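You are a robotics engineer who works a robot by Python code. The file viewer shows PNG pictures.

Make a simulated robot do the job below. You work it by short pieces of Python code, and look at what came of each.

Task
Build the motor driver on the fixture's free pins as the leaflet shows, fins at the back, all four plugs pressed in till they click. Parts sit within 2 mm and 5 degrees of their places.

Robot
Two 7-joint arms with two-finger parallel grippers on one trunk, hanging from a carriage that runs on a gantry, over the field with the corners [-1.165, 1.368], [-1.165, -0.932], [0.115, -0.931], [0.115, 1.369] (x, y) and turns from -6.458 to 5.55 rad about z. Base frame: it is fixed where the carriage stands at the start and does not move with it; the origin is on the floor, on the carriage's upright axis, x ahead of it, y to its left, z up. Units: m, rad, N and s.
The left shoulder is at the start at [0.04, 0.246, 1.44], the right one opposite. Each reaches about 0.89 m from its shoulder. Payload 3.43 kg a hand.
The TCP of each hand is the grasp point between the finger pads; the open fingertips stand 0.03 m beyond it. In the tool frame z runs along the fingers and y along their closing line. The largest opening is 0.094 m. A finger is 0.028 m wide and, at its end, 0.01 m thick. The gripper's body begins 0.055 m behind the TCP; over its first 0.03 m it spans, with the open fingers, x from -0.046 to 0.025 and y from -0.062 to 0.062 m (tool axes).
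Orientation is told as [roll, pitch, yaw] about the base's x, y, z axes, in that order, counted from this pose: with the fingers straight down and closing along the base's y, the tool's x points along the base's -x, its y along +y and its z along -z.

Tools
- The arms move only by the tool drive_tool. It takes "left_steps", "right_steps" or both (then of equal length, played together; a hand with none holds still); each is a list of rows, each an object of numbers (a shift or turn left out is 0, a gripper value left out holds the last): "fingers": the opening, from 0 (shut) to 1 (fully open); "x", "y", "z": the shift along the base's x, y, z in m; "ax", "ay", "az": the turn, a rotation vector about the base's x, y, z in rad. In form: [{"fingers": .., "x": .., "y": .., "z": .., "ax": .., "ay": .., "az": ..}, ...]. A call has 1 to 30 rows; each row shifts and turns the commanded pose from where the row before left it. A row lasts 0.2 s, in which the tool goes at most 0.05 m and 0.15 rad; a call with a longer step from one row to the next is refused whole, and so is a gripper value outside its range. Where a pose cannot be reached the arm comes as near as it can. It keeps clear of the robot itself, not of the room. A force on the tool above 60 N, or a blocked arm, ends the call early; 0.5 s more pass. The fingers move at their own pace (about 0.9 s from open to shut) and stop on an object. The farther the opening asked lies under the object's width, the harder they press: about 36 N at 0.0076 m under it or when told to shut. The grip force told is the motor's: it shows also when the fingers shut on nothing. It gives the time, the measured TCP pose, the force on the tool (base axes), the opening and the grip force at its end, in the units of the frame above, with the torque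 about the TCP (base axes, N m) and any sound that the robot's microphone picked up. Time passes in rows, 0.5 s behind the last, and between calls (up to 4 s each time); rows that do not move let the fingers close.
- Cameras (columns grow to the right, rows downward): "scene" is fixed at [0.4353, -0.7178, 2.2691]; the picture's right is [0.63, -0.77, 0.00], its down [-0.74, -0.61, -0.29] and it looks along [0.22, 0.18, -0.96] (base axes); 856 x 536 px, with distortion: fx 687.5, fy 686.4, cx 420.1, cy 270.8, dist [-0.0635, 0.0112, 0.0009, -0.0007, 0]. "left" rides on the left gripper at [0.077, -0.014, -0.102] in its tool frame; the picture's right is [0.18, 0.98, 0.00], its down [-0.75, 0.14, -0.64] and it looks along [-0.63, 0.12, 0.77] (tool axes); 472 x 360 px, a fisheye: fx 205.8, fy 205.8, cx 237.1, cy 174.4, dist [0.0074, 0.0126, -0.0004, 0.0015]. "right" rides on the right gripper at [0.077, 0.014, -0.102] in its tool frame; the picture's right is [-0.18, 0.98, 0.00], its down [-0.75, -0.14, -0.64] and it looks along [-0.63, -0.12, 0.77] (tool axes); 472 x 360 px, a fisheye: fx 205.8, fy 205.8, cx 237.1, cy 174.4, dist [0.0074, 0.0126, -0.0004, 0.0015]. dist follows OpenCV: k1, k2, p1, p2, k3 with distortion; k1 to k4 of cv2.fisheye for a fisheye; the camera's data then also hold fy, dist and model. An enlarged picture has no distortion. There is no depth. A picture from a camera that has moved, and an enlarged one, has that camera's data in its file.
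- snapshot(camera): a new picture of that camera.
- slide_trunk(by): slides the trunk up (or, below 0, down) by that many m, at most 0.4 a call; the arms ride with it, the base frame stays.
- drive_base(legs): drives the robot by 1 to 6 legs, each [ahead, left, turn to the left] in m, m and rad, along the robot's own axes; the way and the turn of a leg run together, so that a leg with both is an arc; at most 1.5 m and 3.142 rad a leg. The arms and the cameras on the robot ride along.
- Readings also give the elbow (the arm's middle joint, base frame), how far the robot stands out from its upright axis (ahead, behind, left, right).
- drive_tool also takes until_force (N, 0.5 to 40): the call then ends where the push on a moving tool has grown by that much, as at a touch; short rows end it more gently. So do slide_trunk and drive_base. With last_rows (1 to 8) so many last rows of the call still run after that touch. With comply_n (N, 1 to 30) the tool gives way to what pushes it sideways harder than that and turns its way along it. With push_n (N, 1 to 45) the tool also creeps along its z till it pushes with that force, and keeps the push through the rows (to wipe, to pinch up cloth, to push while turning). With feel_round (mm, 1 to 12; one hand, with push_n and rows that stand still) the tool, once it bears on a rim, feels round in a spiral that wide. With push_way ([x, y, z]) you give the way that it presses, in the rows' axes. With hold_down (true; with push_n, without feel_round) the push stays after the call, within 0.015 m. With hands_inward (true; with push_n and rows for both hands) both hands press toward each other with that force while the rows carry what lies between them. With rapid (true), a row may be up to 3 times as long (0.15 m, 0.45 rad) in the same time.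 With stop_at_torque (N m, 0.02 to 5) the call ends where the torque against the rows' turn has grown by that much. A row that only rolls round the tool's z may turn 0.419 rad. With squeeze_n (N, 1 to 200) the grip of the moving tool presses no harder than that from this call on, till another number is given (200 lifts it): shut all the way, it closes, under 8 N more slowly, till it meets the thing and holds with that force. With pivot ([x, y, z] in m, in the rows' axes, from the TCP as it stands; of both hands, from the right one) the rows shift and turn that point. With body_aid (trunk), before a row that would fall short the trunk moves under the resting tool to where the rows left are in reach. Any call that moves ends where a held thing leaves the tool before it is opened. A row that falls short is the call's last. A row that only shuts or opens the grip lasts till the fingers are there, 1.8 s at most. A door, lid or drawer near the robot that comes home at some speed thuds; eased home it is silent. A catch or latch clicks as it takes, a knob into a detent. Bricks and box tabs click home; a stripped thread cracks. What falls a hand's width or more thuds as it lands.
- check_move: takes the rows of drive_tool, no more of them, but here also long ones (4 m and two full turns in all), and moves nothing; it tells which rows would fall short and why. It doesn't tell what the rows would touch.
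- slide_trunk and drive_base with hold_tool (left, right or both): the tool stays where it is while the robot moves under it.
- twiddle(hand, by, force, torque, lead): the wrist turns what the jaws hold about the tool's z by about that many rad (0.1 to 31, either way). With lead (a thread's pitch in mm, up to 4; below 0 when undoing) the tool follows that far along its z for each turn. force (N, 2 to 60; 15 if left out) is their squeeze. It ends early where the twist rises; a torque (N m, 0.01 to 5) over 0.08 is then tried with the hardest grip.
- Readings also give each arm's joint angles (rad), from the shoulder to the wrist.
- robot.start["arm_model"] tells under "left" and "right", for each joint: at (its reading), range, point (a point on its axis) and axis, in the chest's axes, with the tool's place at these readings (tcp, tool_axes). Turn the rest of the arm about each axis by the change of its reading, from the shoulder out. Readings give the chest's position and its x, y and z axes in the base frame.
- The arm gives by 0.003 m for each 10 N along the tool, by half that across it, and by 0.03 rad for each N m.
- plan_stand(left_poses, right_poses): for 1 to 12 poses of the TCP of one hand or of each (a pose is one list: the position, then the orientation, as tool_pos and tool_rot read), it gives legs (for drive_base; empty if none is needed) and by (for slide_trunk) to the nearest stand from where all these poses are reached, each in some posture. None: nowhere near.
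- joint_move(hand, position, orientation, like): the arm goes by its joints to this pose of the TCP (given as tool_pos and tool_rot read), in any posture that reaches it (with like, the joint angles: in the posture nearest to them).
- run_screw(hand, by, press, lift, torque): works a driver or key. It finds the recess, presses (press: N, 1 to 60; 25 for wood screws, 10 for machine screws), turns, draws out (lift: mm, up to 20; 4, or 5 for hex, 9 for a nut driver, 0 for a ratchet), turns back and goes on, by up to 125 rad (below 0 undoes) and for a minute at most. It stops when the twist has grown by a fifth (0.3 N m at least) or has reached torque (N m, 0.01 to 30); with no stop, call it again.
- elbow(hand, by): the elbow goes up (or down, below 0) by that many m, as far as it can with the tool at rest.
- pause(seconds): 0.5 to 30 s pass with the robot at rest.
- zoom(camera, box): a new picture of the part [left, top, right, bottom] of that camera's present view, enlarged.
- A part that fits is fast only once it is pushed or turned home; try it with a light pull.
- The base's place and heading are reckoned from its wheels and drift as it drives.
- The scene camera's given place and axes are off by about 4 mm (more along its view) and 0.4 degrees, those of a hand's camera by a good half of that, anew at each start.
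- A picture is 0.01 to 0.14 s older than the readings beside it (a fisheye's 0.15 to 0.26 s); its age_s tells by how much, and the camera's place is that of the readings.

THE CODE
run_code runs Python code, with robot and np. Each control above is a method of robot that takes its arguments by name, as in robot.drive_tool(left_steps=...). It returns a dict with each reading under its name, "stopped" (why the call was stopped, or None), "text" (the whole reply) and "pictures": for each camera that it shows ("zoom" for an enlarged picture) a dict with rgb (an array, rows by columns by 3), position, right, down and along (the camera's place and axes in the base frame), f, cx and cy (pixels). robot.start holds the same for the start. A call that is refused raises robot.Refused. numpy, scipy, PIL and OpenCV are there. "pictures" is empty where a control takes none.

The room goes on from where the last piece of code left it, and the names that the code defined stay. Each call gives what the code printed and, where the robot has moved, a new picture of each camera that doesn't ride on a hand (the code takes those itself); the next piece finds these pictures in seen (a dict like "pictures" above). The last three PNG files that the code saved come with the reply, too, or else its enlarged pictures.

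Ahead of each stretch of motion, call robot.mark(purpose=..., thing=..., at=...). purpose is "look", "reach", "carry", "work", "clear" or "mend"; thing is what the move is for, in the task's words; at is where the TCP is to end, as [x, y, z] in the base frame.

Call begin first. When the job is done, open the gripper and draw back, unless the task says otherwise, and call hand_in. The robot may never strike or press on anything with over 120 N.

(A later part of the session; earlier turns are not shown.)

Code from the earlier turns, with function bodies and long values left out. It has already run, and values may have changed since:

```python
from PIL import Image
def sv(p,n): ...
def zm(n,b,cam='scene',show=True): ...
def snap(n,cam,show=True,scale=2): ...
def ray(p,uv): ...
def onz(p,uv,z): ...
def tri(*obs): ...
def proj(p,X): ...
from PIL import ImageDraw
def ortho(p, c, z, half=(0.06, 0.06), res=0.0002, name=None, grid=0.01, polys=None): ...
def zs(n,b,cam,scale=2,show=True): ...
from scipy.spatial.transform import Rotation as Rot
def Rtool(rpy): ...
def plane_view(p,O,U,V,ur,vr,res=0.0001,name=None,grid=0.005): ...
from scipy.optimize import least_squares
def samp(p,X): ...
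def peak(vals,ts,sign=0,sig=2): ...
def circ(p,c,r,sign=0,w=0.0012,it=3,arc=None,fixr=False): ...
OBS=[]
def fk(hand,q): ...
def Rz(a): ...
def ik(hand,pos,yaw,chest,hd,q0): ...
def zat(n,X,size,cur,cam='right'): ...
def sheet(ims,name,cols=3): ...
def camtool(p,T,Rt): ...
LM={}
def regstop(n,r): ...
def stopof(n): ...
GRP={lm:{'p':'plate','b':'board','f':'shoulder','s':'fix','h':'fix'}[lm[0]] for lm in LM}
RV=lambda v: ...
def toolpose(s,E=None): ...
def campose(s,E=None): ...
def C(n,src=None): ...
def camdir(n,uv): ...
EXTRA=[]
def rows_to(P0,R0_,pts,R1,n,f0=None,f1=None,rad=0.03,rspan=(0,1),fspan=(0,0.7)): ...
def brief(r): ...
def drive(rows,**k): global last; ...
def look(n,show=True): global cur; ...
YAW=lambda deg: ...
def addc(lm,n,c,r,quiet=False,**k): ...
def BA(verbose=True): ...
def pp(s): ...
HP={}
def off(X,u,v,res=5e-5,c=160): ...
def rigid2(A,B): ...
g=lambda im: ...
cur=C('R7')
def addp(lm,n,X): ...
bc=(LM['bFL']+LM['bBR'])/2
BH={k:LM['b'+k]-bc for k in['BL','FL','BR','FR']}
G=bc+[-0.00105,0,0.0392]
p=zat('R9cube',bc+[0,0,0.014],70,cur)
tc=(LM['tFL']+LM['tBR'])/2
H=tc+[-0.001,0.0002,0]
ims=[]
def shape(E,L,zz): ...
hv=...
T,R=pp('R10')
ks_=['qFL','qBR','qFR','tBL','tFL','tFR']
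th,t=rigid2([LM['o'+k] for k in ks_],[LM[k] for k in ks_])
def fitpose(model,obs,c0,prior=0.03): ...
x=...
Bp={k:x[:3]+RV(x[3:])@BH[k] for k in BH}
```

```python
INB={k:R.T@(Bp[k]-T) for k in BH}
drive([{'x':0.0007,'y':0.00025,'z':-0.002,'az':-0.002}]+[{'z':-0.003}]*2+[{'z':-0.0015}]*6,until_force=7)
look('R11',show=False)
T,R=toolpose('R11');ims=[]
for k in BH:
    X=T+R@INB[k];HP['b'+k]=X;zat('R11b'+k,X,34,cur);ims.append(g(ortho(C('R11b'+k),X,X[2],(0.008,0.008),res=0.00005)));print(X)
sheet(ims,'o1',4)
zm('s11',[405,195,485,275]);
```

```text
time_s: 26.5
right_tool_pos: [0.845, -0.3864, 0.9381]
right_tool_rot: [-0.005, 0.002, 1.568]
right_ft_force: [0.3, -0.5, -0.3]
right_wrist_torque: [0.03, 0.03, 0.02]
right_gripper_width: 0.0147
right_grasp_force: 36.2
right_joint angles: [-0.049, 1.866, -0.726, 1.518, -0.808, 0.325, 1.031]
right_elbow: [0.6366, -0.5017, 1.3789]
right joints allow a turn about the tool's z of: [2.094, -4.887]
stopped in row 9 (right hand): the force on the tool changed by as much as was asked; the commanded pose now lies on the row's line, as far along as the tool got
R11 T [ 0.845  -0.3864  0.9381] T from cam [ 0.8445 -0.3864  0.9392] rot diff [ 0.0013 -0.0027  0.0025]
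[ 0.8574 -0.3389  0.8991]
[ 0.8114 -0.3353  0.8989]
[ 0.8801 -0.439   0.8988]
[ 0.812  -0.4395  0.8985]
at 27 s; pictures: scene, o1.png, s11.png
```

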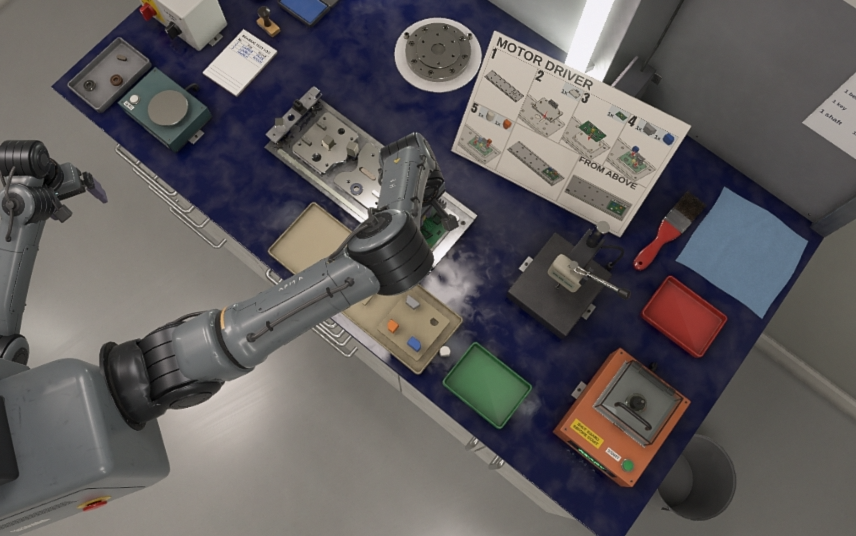

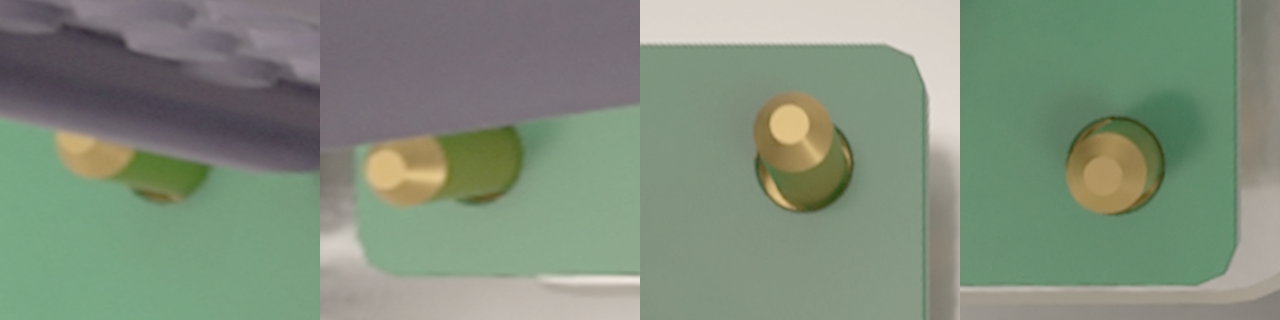

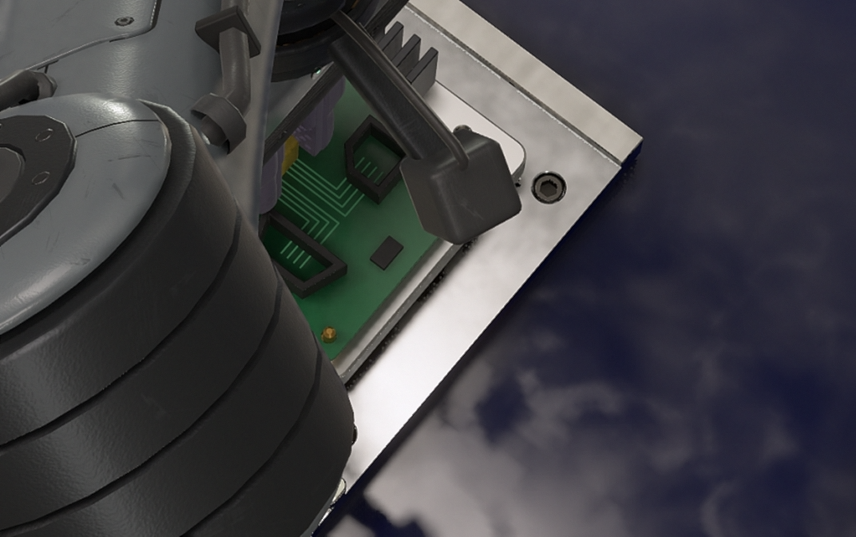

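```python
for k,uv in dict(FL=(65,169),BR=(149,123),FR=(142,175),BL=(78,135)).items(): addp('t'+k,'R11b'+k,off(HP['b'+k],*uv))
for lm in['sB','sF']:
    zat('R11'+lm,LM[lm],34,cur)
GRP['tBR']='tip'
BA();cur=C('R11')
for lm in['sB','sF']: addc(lm,'R11'+lm,LM[lm],0.00575,w=0.0002,it=1,fixr=True)
ortho(C('plugs'),(0.66,-0.545),0.891,(0.055,0.08),res=0.000125,name='o1',grid=0.005)
ortho(C('board'),bc,bc[2]+0.008,(0.04,0.05),res=0.00008,name='o2',grid=0)
X=onz(C('plugs'),(405,112),0.891);print(X,proj(cur,X))
p=zat('R11grey',X,40,cur)
Xb=onz(C('plugs'),(378,65),0.891);print(Xb)
plane_view(C('R11grey'),Xb,[0,1,0],[0,0,-1],(-0.04,0.02),(-0.02,0.04),name='o3');
```

```text
scene [-1.17  2.3   0.82 -1.67 -2.74 -2.76]
mount [-1.37 -0.87 -0.21  1.03  2.44 -2.61]
fing [13.75  0.75]
R8 [ 0.44 -0.37  2.58  0.56 -0.71  3.18]
R9 [ 0.17 -0.19  0.1  -0.53 -0.02 -1.08]
R10 [ 0.55  0.12  0.18 -1.6   2.19 -1.17]
R11 [ 0.09 -0.19 -0.23 -0.26 -0.83 -0.6 ]
{'4pBR': 0.9042, '4pFL': 0.9043, '4pFR': 0.9043, 'board': 0.8741, 'fix': 0.8723, 'plate': 0.8732, 'plate2': 0.8887, 'shoulder': 0.8783, 'tip': 0.9037}
rms 0.61 worst [('sF', 's4', 1.9), ('fFL', 'pins', 1.7), ('qBR', 's8', 1.6), ('hF', 'pins', 1.5)]
sB R11sB [ 0.9042 -0.4576  0.8723] r 5.75 e 0.014
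sF R11sF [ 0.7961 -0.4575  0.8723] r 5.75 e 0.019
[ 0.6951 -0.4879  0.891 ] [[408.3253  -3.0606]]
[ 0.7014 -0.4719  0.891 ]
at 27 s; pictures: o1.png, o2.png, o3.png
```

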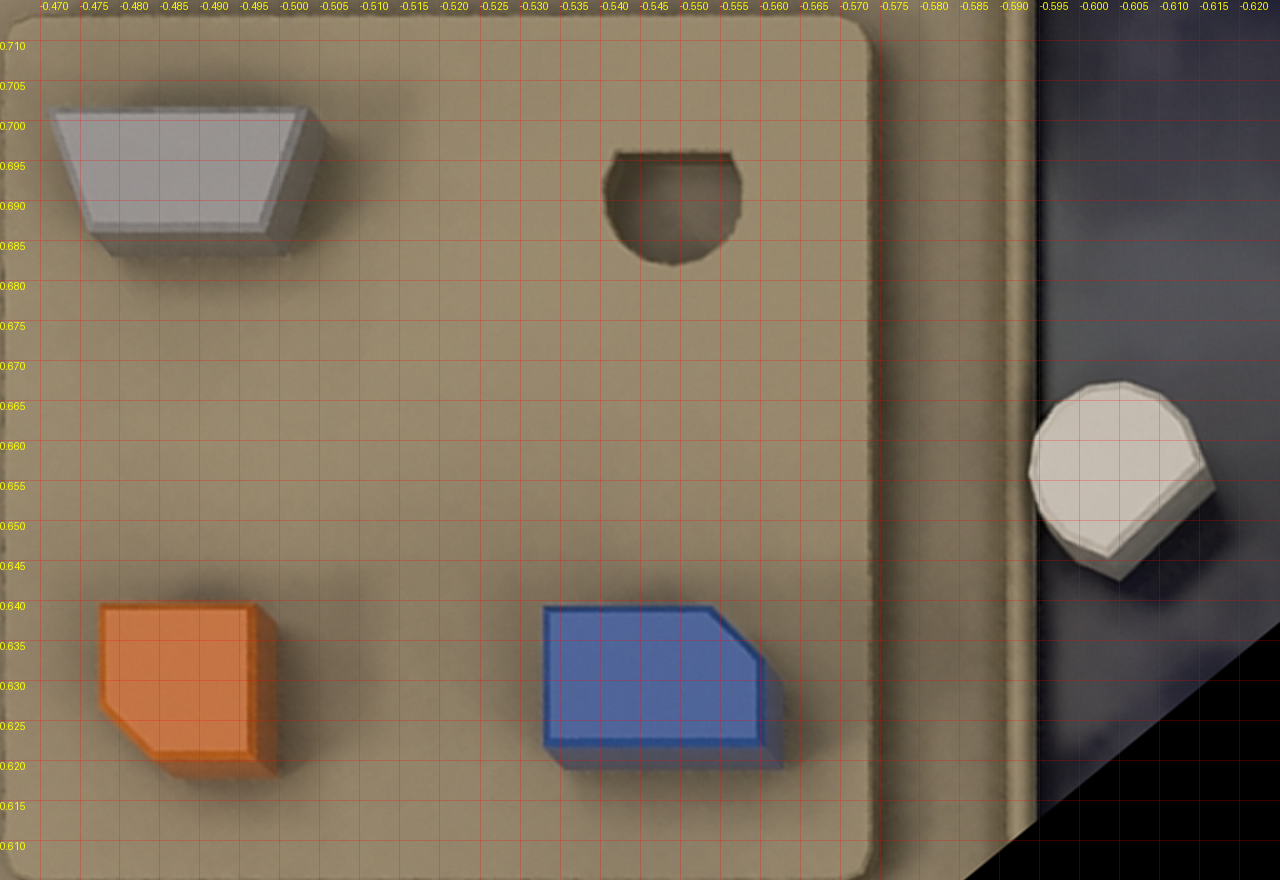

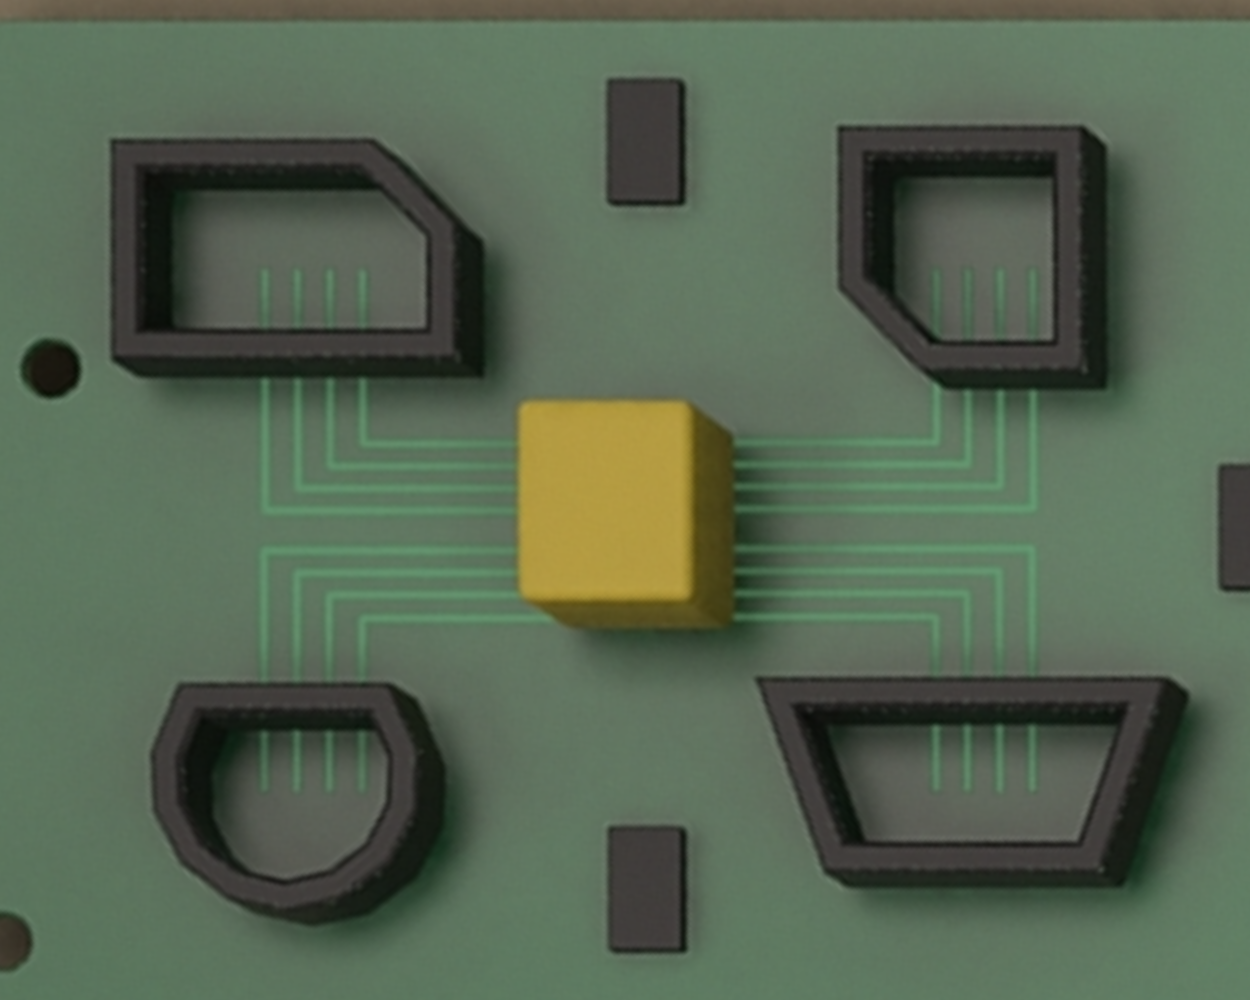

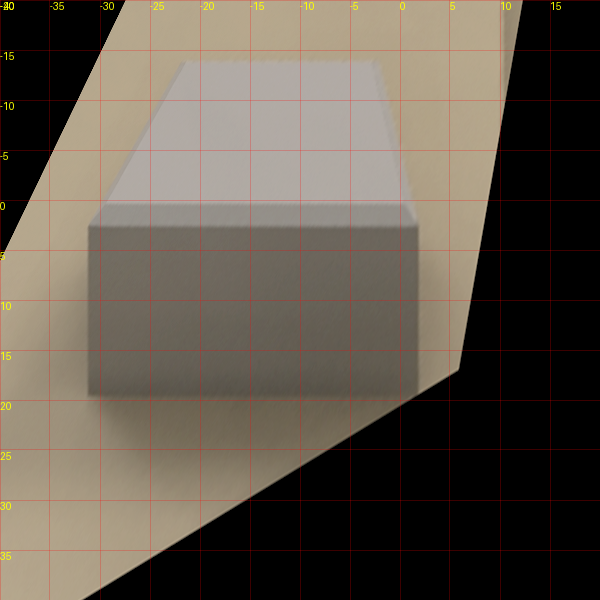

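```python
px=lambda L:np.array([[(500-v)*8e-5,(625-u)*8e-5,0] for u,v in L])
SOCK={'blue':px([(111.5,140),(374,140),(457,223),(457,358.5),(111.5,358.5)]),'orange':px([(838,127),(1083,127),(1083,371),(922,371),(838,287)]),'grey':px([(756,677),(1167,677),(1102,870.5),(821,870.5)])}
SC0={k:(v.max(0)+v.min(0))/2 for k,v in SOCK.items()};SHP={k:SOCK[k]-SC0[k] for k in SOCK};print(SC0)
T,R=pp('R11')
G=np.array([0.6939,-0.4872,0.927])
robot.mark(purpose='clear',thing='board',at=[float(T[0]),float(T[1]),0.965])
drive([{'fingers':0.030/0.094}])
robot.mark(purpose='reach',thing='grey plug',at=[0.6939,-0.4872,0.908])
drive(rows_to(T,R,[[T[0],T[1],0.972],[G[0],G[1],0.965],G],YAW(90),10,rad=0.03))
look('R12')
zm('s12',[385,180,480,265])
zat('R12plug',[G[0],G[1],0.89],70,cur)
sheet([g(ortho(C('R12plug'),G,0.890,(0.02,0.025),res=0.00008)),g(ortho(C('plugs'),G,0.890,(0.02,0.025),res=0.00008))],'o1')
```

```text
{'blue': array([0.0201, 0.0273, 0.    ]), 'orange': array([ 0.0201, -0.0268,  0.    ]), 'grey': array([-0.0219, -0.0269,  0.    ])}
R11 tool [ 0.8448 -0.3866  0.9384] tilt/yaw [-0.0029 -0.0045  1.5661]
time_s: 27.3
right_tool_pos: [0.8449, -0.3864, 0.9381]
right_tool_rot: [-0.005, 0.002, 1.568]
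right_ft_force: [0.8, -0.3, 0.0]
right_mean force: [0.54, 0.2, 0.16]
right_wrist_torque: [0.0, -0.02, 0.03]
right_gripper_width: 0.0303
right_grasp_force: 0.0
right_joint angles: [-0.049, 1.864, -0.726, 1.518, -0.808, 0.325, 1.03]
right_elbow: [0.6366, -0.5017, 1.3789]
right joints allow a turn about the tool's z of: [2.094, -4.887]
time_s: 29.8
right_tool_pos: [0.6937, -0.4876, 0.9285]
right_tool_rot: [-0.005, 0.002, 1.568]
right_ft_force: [0.1, 0.3, 0.0]
right_wrist_torque: [0.01, -0.02, 0.01]
right_gripper_width: 0.0303
right_grasp_force: 0.2
right_joint angles: [0.267, 2.142, -1.45, 2.032, -0.372, 0.119, 1.077]
right_elbow: [0.582, -0.5429, 1.4512]
right joints allow a turn about the tool's z of: [2.094, -4.363]
R12 T [ 0.6937 -0.4876  0.9285] T from cam [ 0.6933 -0.4887  0.9287] rot diff [-0.0004 -0.002   0.0012]
at 30 s; pictures: scene, R12.png, s12.png, o1.png
```

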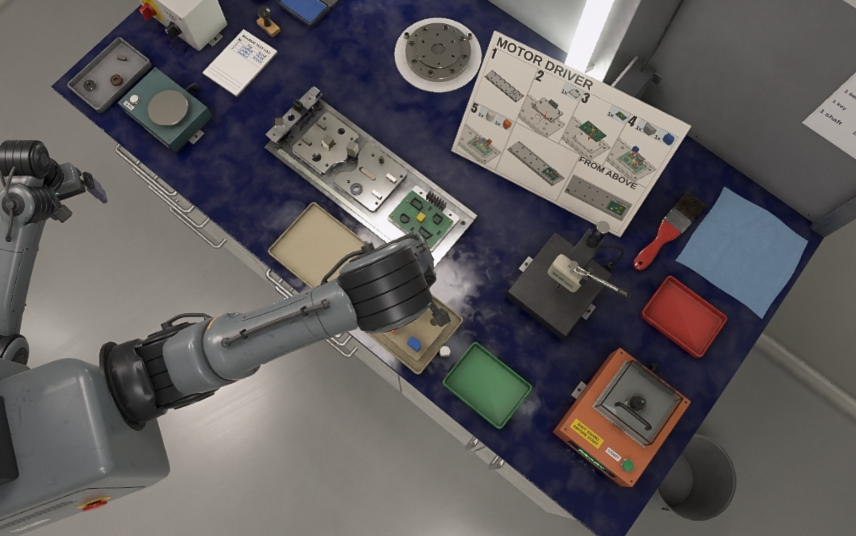

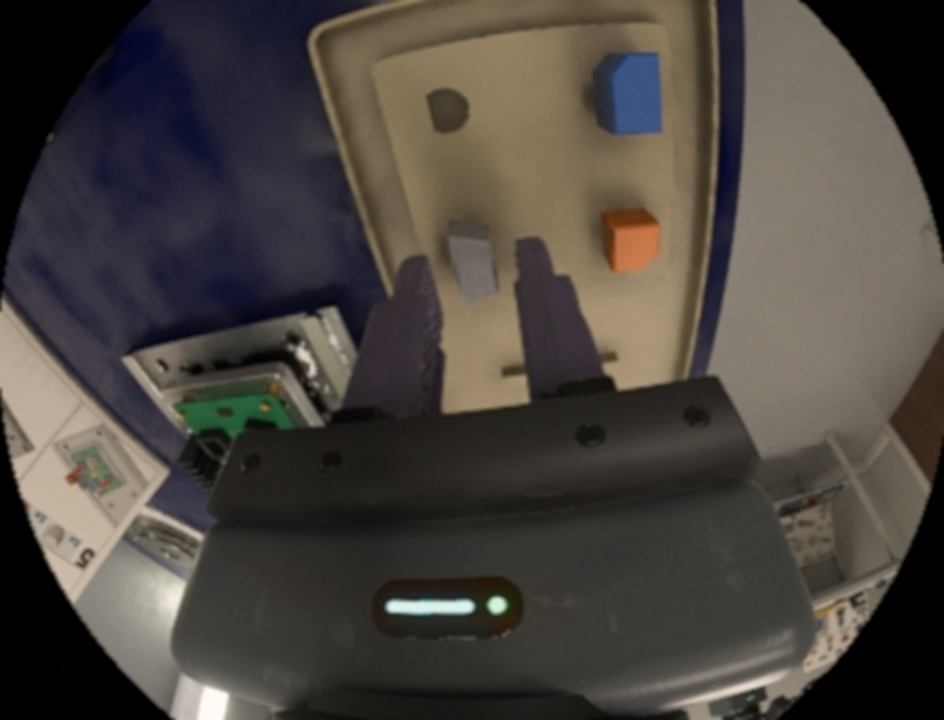

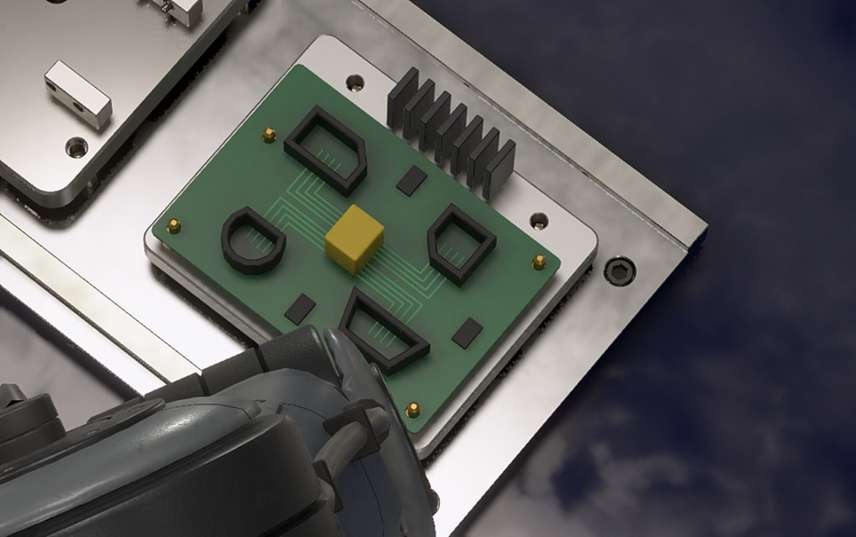

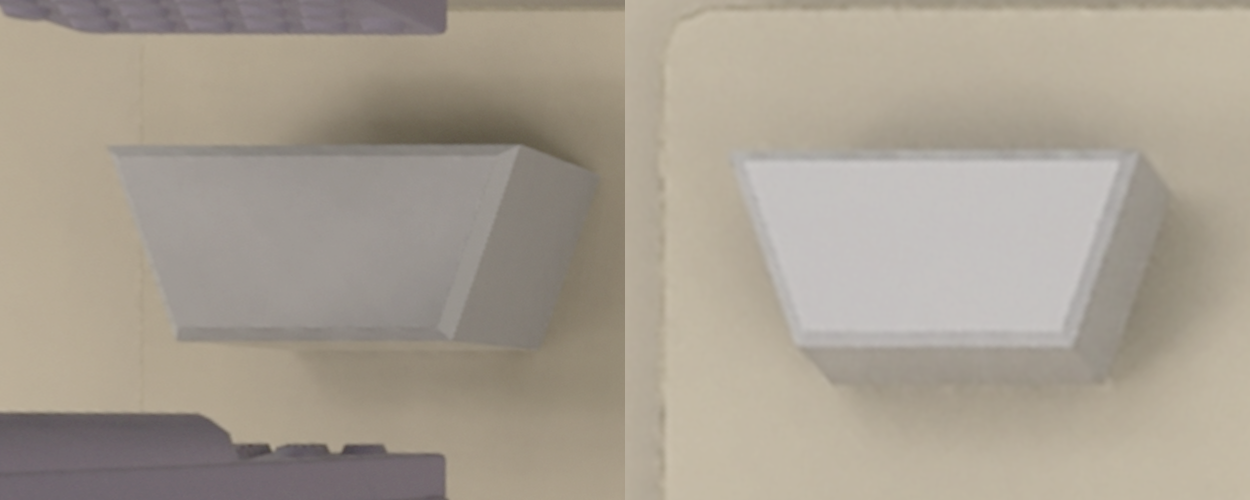

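```python
def polyfit(p,shape,c,yaw=0,w=0.0005,edges=None,it=3,fitz=False,span=(0.12,0.88),show=None):
    x=np.r_[c,yaw].astype(float);n=len(shape);o_=np.array(p['position'])
    M=[];N=[]
    for i in (range(n) if edges is None else edges):
        sp=span
        if isinstance(i,tuple): i,sp=i[0],i[1:]
        a,b=shape[i],shape[(i+1)%n];Ln=np.linalg.norm(b-a);t=(b-a)/Ln
        for s in np.linspace(sp[0],sp[1],max(3,int(Ln*(sp[1]-sp[0])/0.0005))): M.append(a+s*(b-a));N.append([t[1],-t[0],0])
    M=np.array(M);N=np.array(N)
    for k in range(it):
        Mw=M@Rz(x[3]).T+x[:3];Nw=N@Rz(x[3]).T;ts=np.linspace(-w,w,31)
        t,s=peak(samp(p,Mw[:,None]+Nw[:,None]*ts[None,:,None]),ts);Q=Mw+Nw*t[:,None];z0=x[2]
        def f(v):
            z=v[2] if fitz else z0;Qz=o_+(Q-o_)*((z-o_[2])/(z0-o_[2]))
            return np.r_[((Qz-(M@Rz(v[3]).T+np.r_[v[:2],z]))*(N@Rz(v[3]).T)).sum(1)*1000,(v[2]-z0)*1]
        o=least_squares(f,x,loss='cauchy',f_scale=0.08,x_scale=[.001,.001,.001,.05]);x=o.x;w=max(0.0003,w*0.6)
    return x,np.median(np.abs(o.fun))
def ov(p,c,shapes,half=(0.016,0.024),res=8e-5):
    im=Image.fromarray(g(ortho(p,c,c[2],half,res=res)));d=ImageDraw.Draw(im);o_=np.array(p['position'])
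    for s in shapes:
        s=np.array(s);s=o_+(s-o_)*((c[2]-o_[2])/(s[:,2:]-o_[2]))
        pts=[((c[1]+half[1]-q[1])/res,(c[0]+half[0]-q[0])/res) for q in s]
        for a,b in zip(pts,pts[1:]+pts[:1]):
            for t in np.linspace(0,1,9): u,v=np.array(a)*(1-t)+np.array(b)*t;d.ellipse([u-1,v-1,u+1,v+1],fill=(255,0,0))
    return im
W=lambda sh,x:sh@Rz(x[3]).T+x[:3]
PL={'grey':np.array([0.6939,-0.4872,0.890]),'orange':np.array([0.6299,-0.4872,0.890]),'blue':np.array([0.6306,-0.5467,0.890])}
ims=[]
for k in PL:
    x,e=polyfit(C('plugs'),SHP[k],PL[k],w=0.0003);print(k,x,e);GRP['P'+k]='plugtop';addp('P'+k,'plugs',x[:3]);ims.append(ov(C('plugs'),PL[k],[W(SHP[k],x)]))
    zat('R12P'+k,PL[k],64,cur);x,e=polyfit(C('R12P'+k),SHP[k],PL[k]+[0.0005,0,0],w=0.0005);print(k,x,e,polyfit(C('R12P'+k),SHP[k],x[:3],x[3],w=0.0003,fitz=True));addp('P'+k,'R12P'+k,x[:3]);ims.append(ov(C('R12P'+k),PL[k],[W(SHP[k],x)]))
sheet(ims,'o1',2)
tc=(LM['tFL']+LM['tBR'])/2;ims=[]
SK={}
for k in SHP:
    c=tc+SC0[k];c[2]=0.907;x,e=polyfit(C('s12'),SHP[k],c,w=0.0005);print(k,c,x,e);ims.append(ov(C('s12'),c,[W(SHP[k],x)]));SK[k]=x
sheet(ims,'o2',2)
```

```text
grey [ 0.6941 -0.4869  0.89    0.0036] 0.0711257701527121
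grey [ 0.6945 -0.4872  0.89    0.001 ] 0.047351770763585654 (array([ 0.6944, -0.4876,  0.8907,  0.0013]), np.float64(0.049837436653427894))
orange [ 0.63   -0.487   0.89   -0.0002] 0.0657256071655922
orange [ 0.6303 -0.4874  0.89    0.001 ] 0.06466162697696969 (array([ 0.6307, -0.4879,  0.8909,  0.0017]), np.float64(0.024993446122806053))
blue [ 0.6306 -0.5466  0.89   -0.0001] 0.07414246899916427
blue [ 0.6312 -0.5466  0.89   -0.0031] 0.10220144475682388 (array([ 0.6309, -0.5463,  0.889 ,  0.0027]), np.float64(0.06383099462752456))
blue [ 0.8661 -0.3602  0.907 ] [ 0.8662 -0.36    0.907   0.0043] 0.05168753903729067
orange [ 0.8661 -0.4143  0.907 ] [ 0.8663 -0.414   0.907   0.0019] 0.0657309389074756
grey [ 0.8241 -0.4144  0.907 ] [ 0.8242 -0.4142  0.907   0.0046] 0.0856459875276489
at 30 s; pictures: o1.png, o2.png
```

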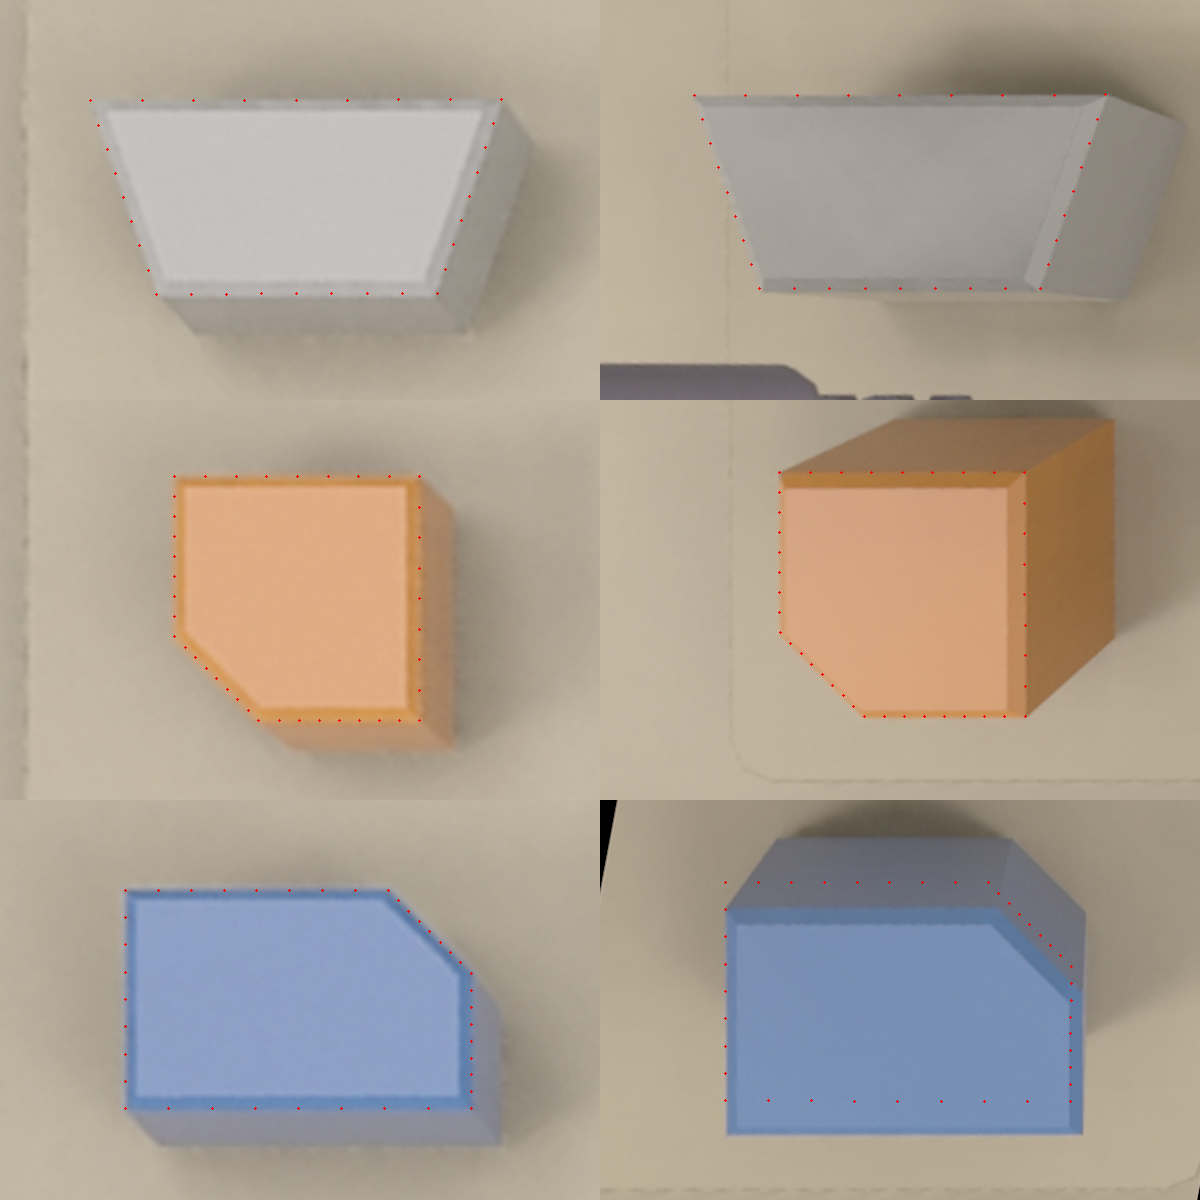

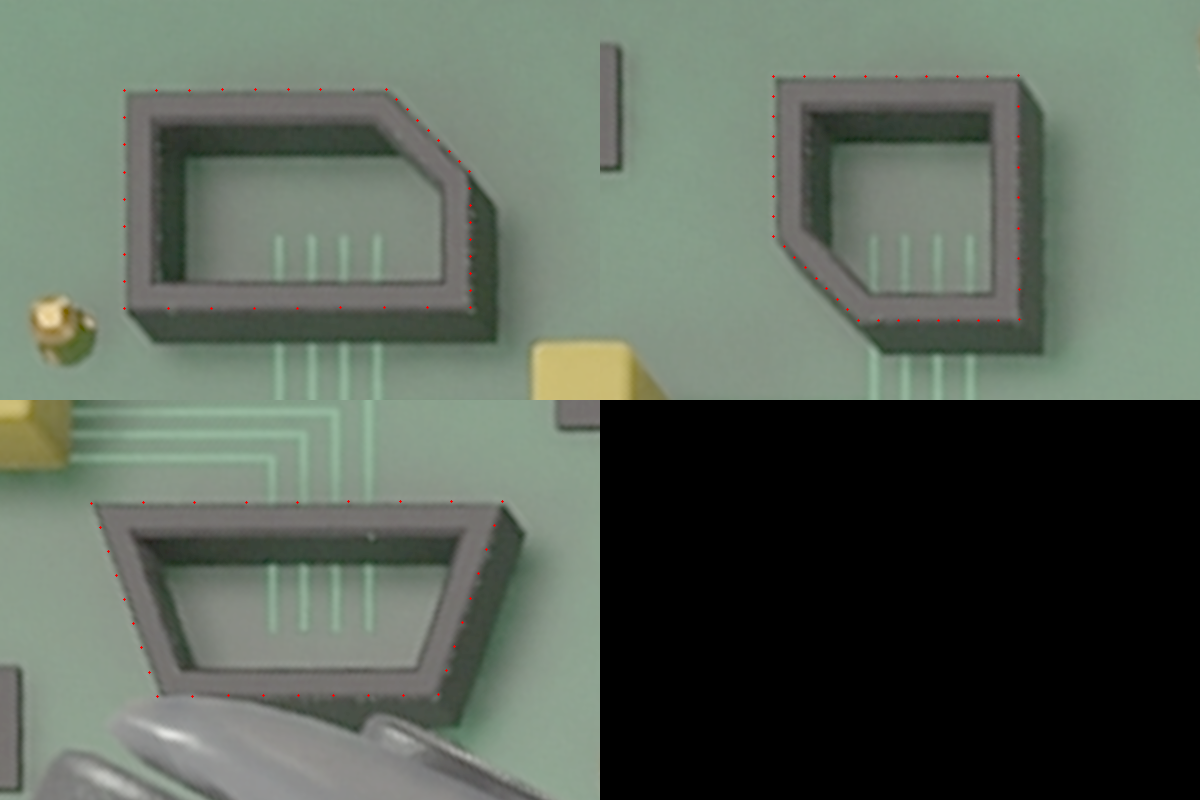

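```python
for k in PL: GRP['P'+k]='P'+k
p=C('R12Pblue');X=onz(p,proj(p,PL['blue']+[-0.0017,-0.0003,0])[0],0.8945)
x,e=polyfit(p,SHP['blue'],X,w=0.0004,fitz=True);print(x,e);addp('Pblue','R12Pblue',x[:3]);LM['Pblue']=x[:3]
EXTRA.append(lambda E,L,zz:np.array([(campose('R12',E)[0][2]-zz['P'+k]-v) for k,v in HC.items()])/0.0005)
HC={'grey':p['position'][2]-0.8907,'orange':p['position'][2]-0.8909,'blue':p['position'][2]-x[2]}
BA();T,R=pp('R12');print([LM['P'+k] for k in PL])
G=LM['Pgrey']+[0,0,0.018]
robot.mark(purpose='reach',thing='grey plug',at=G.tolist())
half=lambda R,R1,f=0.6:RV(f*Rot.from_matrix(R1@R.T).as_rotvec())@R
drive(rows_to(T,R,[G],half(R,YAW(90)),3)+[{'fingers':0.0}])
look('R13')
ims=[]
for k in PL:
    zat('R13P'+k,LM['P'+k],70,cur);x,e=polyfit(C('R13P'+k),SHP[k],LM['P'+k],w=0.0005);print(k,x,e);ims.append(ov(C('R13P'+k),LM['P'+k],[W(SHP[k],x)],half=(0.016,0.028)))
sheet(ims,'o1',2)
```

```text
[ 0.6307 -0.5476  0.8948 -0.0015] 0.032303391160657474
scene [-0.62  2.47 -0.79 -1.62 -2.75 -2.46]
mount [-1.31 -0.95 -0.21  0.62  2.1  -2.83]
fing [13.76  0.76]
R9 [ 0.38 -0.26  0.12 -0.67 -0.07 -0.7 ]
R10 [ 0.53  0.14  0.16 -1.5   2.15 -1.07]
R11 [ 0.07 -0.17 -0.38  0.41 -0.21 -0.48]
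R12 [-0.37  0.46  0.48  0.87  0.45 -0.8 ]
{'4pBR': 0.9043, '4pFL': 0.9045, '4pFR': 0.9045, 'Pblue': 0.8952, 'Pgrey': 0.8911, 'Porange': 0.8911, 'board': 0.8743, 'fix': 0.8725, 'plate': 0.8734, 'plate2': 0.8889, 'shoulder': 0.8785, 'tip': 0.9039}
rms 0.59 worst [('sF', 's4', 1.9), ('fFL', 'pins', 1.7), ('qBR', 's8', 1.6), ('hF', 'pins', 1.5)]
R12 tool [ 0.6931 -0.4877  0.9291] tilt/yaw [-0.001  -0.0035  1.5666]
[array([ 0.6941, -0.4871,  0.8911]), array([ 0.6301, -0.4872,  0.8911]), array([ 0.6302, -0.5471,  0.8952])]
time_s: 31.5
right_tool_pos: [0.696, -0.4845, 0.908]
right_tool_rot: [0.003, -0.003, 1.574]
right_ft_force: [0.2, -0.5, 0.3]
right_wrist_torque: [-0.05, 0.0, 0.03]
right_gripper_width: 0.0142
right_grasp_force: 36.1
right_joint angles: [0.264, 2.082, -1.466, 1.991, -0.354, 0.105, 1.065]
right_elbow: [0.5875, -0.5396, 1.4348]
right joints allow a turn about the tool's z of: [2.094, -4.363]
R13 T [ 0.696  -0.4845  0.908 ] T from cam [ 0.6935 -0.4863  0.9079] rot diff [-0.0015 -0.0002 -0.0004]
grey [ 0.6938 -0.4866  0.8911 -0.0043] 0.04447237261900877
orange [ 0.6303 -0.487   0.8911  0.0001] 0.05007323467938665
blue [ 0.6303 -0.5467  0.8952 -0.0013] 0.02772387958830995
at 32 s; pictures: scene, R13.png, o1.png
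```

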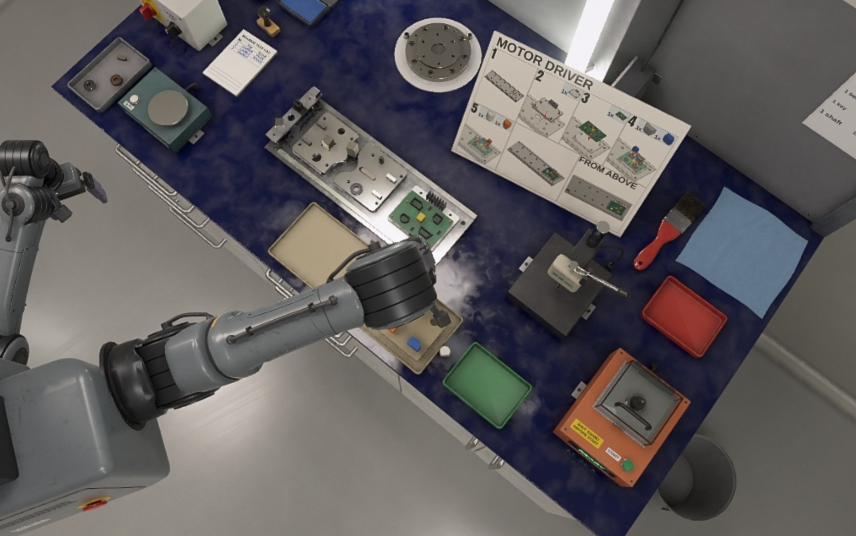

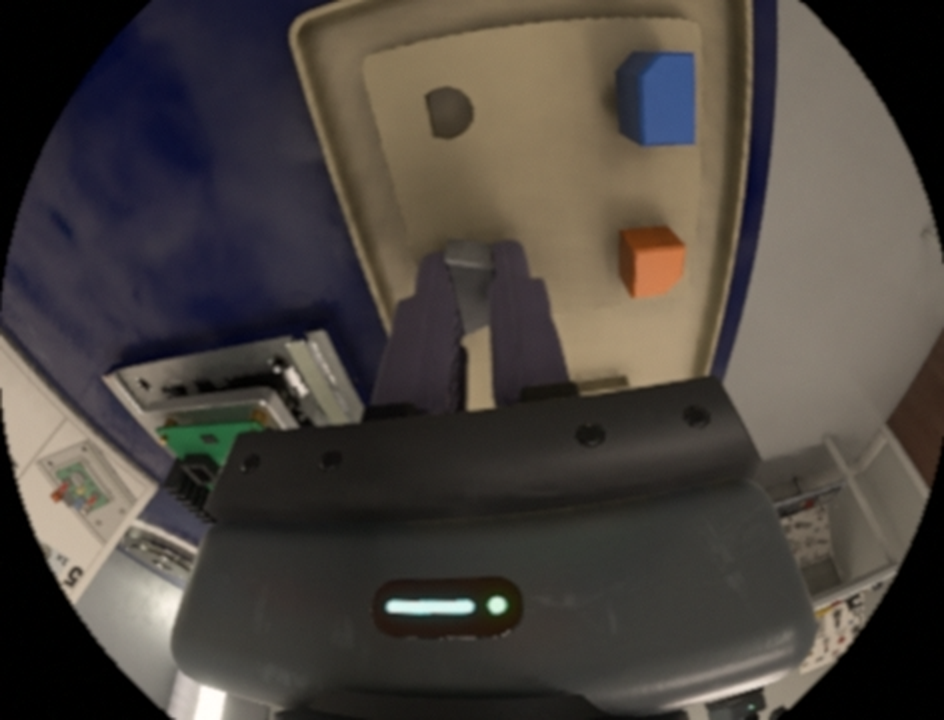

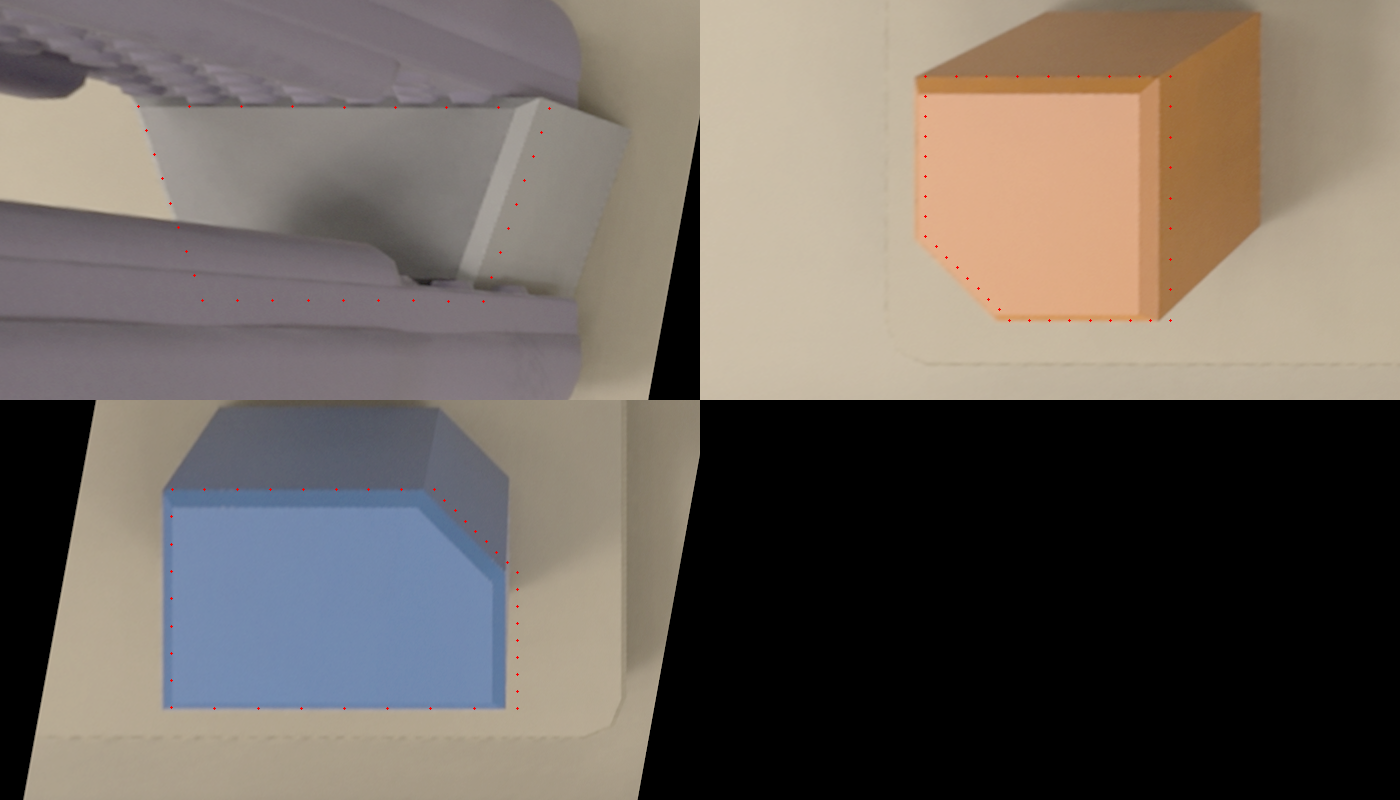

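```python
for k in['orange','blue']:
    x,e=polyfit(C('R13P'+k),SHP[k],LM['P'+k]+[0.0002,0.0011,0],w=0.0003);print(k,x,e);addp('P'+k,'R13P'+k,x[:3])
T,R=toolpose('R13');PIN=R.T@(LM['Pgrey']+[0.0005,0.00124,0]-T);RIN=R.T;print(PIN)
H=np.r_[SK['grey'][:2],0.936]-R@PIN;print(H)
robot.mark(purpose='carry',thing='grey plug to its socket',at=[float(H[0]),float(H[1]),0.941])
drive(rows_to(T,R,[[T[0],T[1],0.972],[H[0],H[1],0.975],H],R,11,rad=0.035))
look('R14')
def atboard(n,k):
    T,R=toolpose(n);ims=[]
    for lm in['sB','sF','tBR','tFR','qBR','tFL','tBL','qBL']:
        try: zat(n+lm,LM[lm],34,cur);ims.append(g(ortho(C(n+lm),LM[lm],LM[lm][2],(0.008,0.008),res=0.00005)))
        except Exception as e: print(lm,e);ims.append(np.zeros((320,320,3),np.uint8))
    sheet(ims,'o1',4)
    X=T+R@PIN;zat(n+'plug',X-[0,0,0.012],80,cur)
    ov(C(n+'plug'),np.r_[SK[k][:2],0.9072],[W(SHP[k],SK[k]),X+SHP[k]@(R@RIN).T],half=(0.022,0.04),res=6e-5).save('o2.png')
atboard('R14','grey')
```

```text
orange [ 0.6302 -0.486   0.8911 -0.0013] 0.022756578713306268
blue [ 0.6303 -0.5459  0.8952 -0.0031] 0.03269883670918164
[0.0005 0.0001 0.0168]
[ 0.8244 -0.4138  0.9528]
time_s: 34.1
right_tool_pos: [0.8255, -0.4149, 0.9518]
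right_tool_rot: [0.005, -0.003, 1.574]
right_ft_force: [0.6, 0.2, -0.5]
right_wrist_torque: [-0.01, 0.0, 0.03]
right_gripper_width: 0.0142
right_grasp_force: 36.1
right_joint angles: [0.068, 1.967, -0.939, 1.628, -0.689, 0.356, 1.059]
right_elbow: [0.6229, -0.5084, 1.4095]
right joints allow a turn about the tool's z of: [2.094, -4.887]
R14 T [ 0.8255 -0.4149  0.9518] T from cam [ 0.8246 -0.4165  0.9525] rot diff [-0.0029  0.001  -0.0015]
at 34 s; pictures: scene, R14.png, o1.png, o2.png
```

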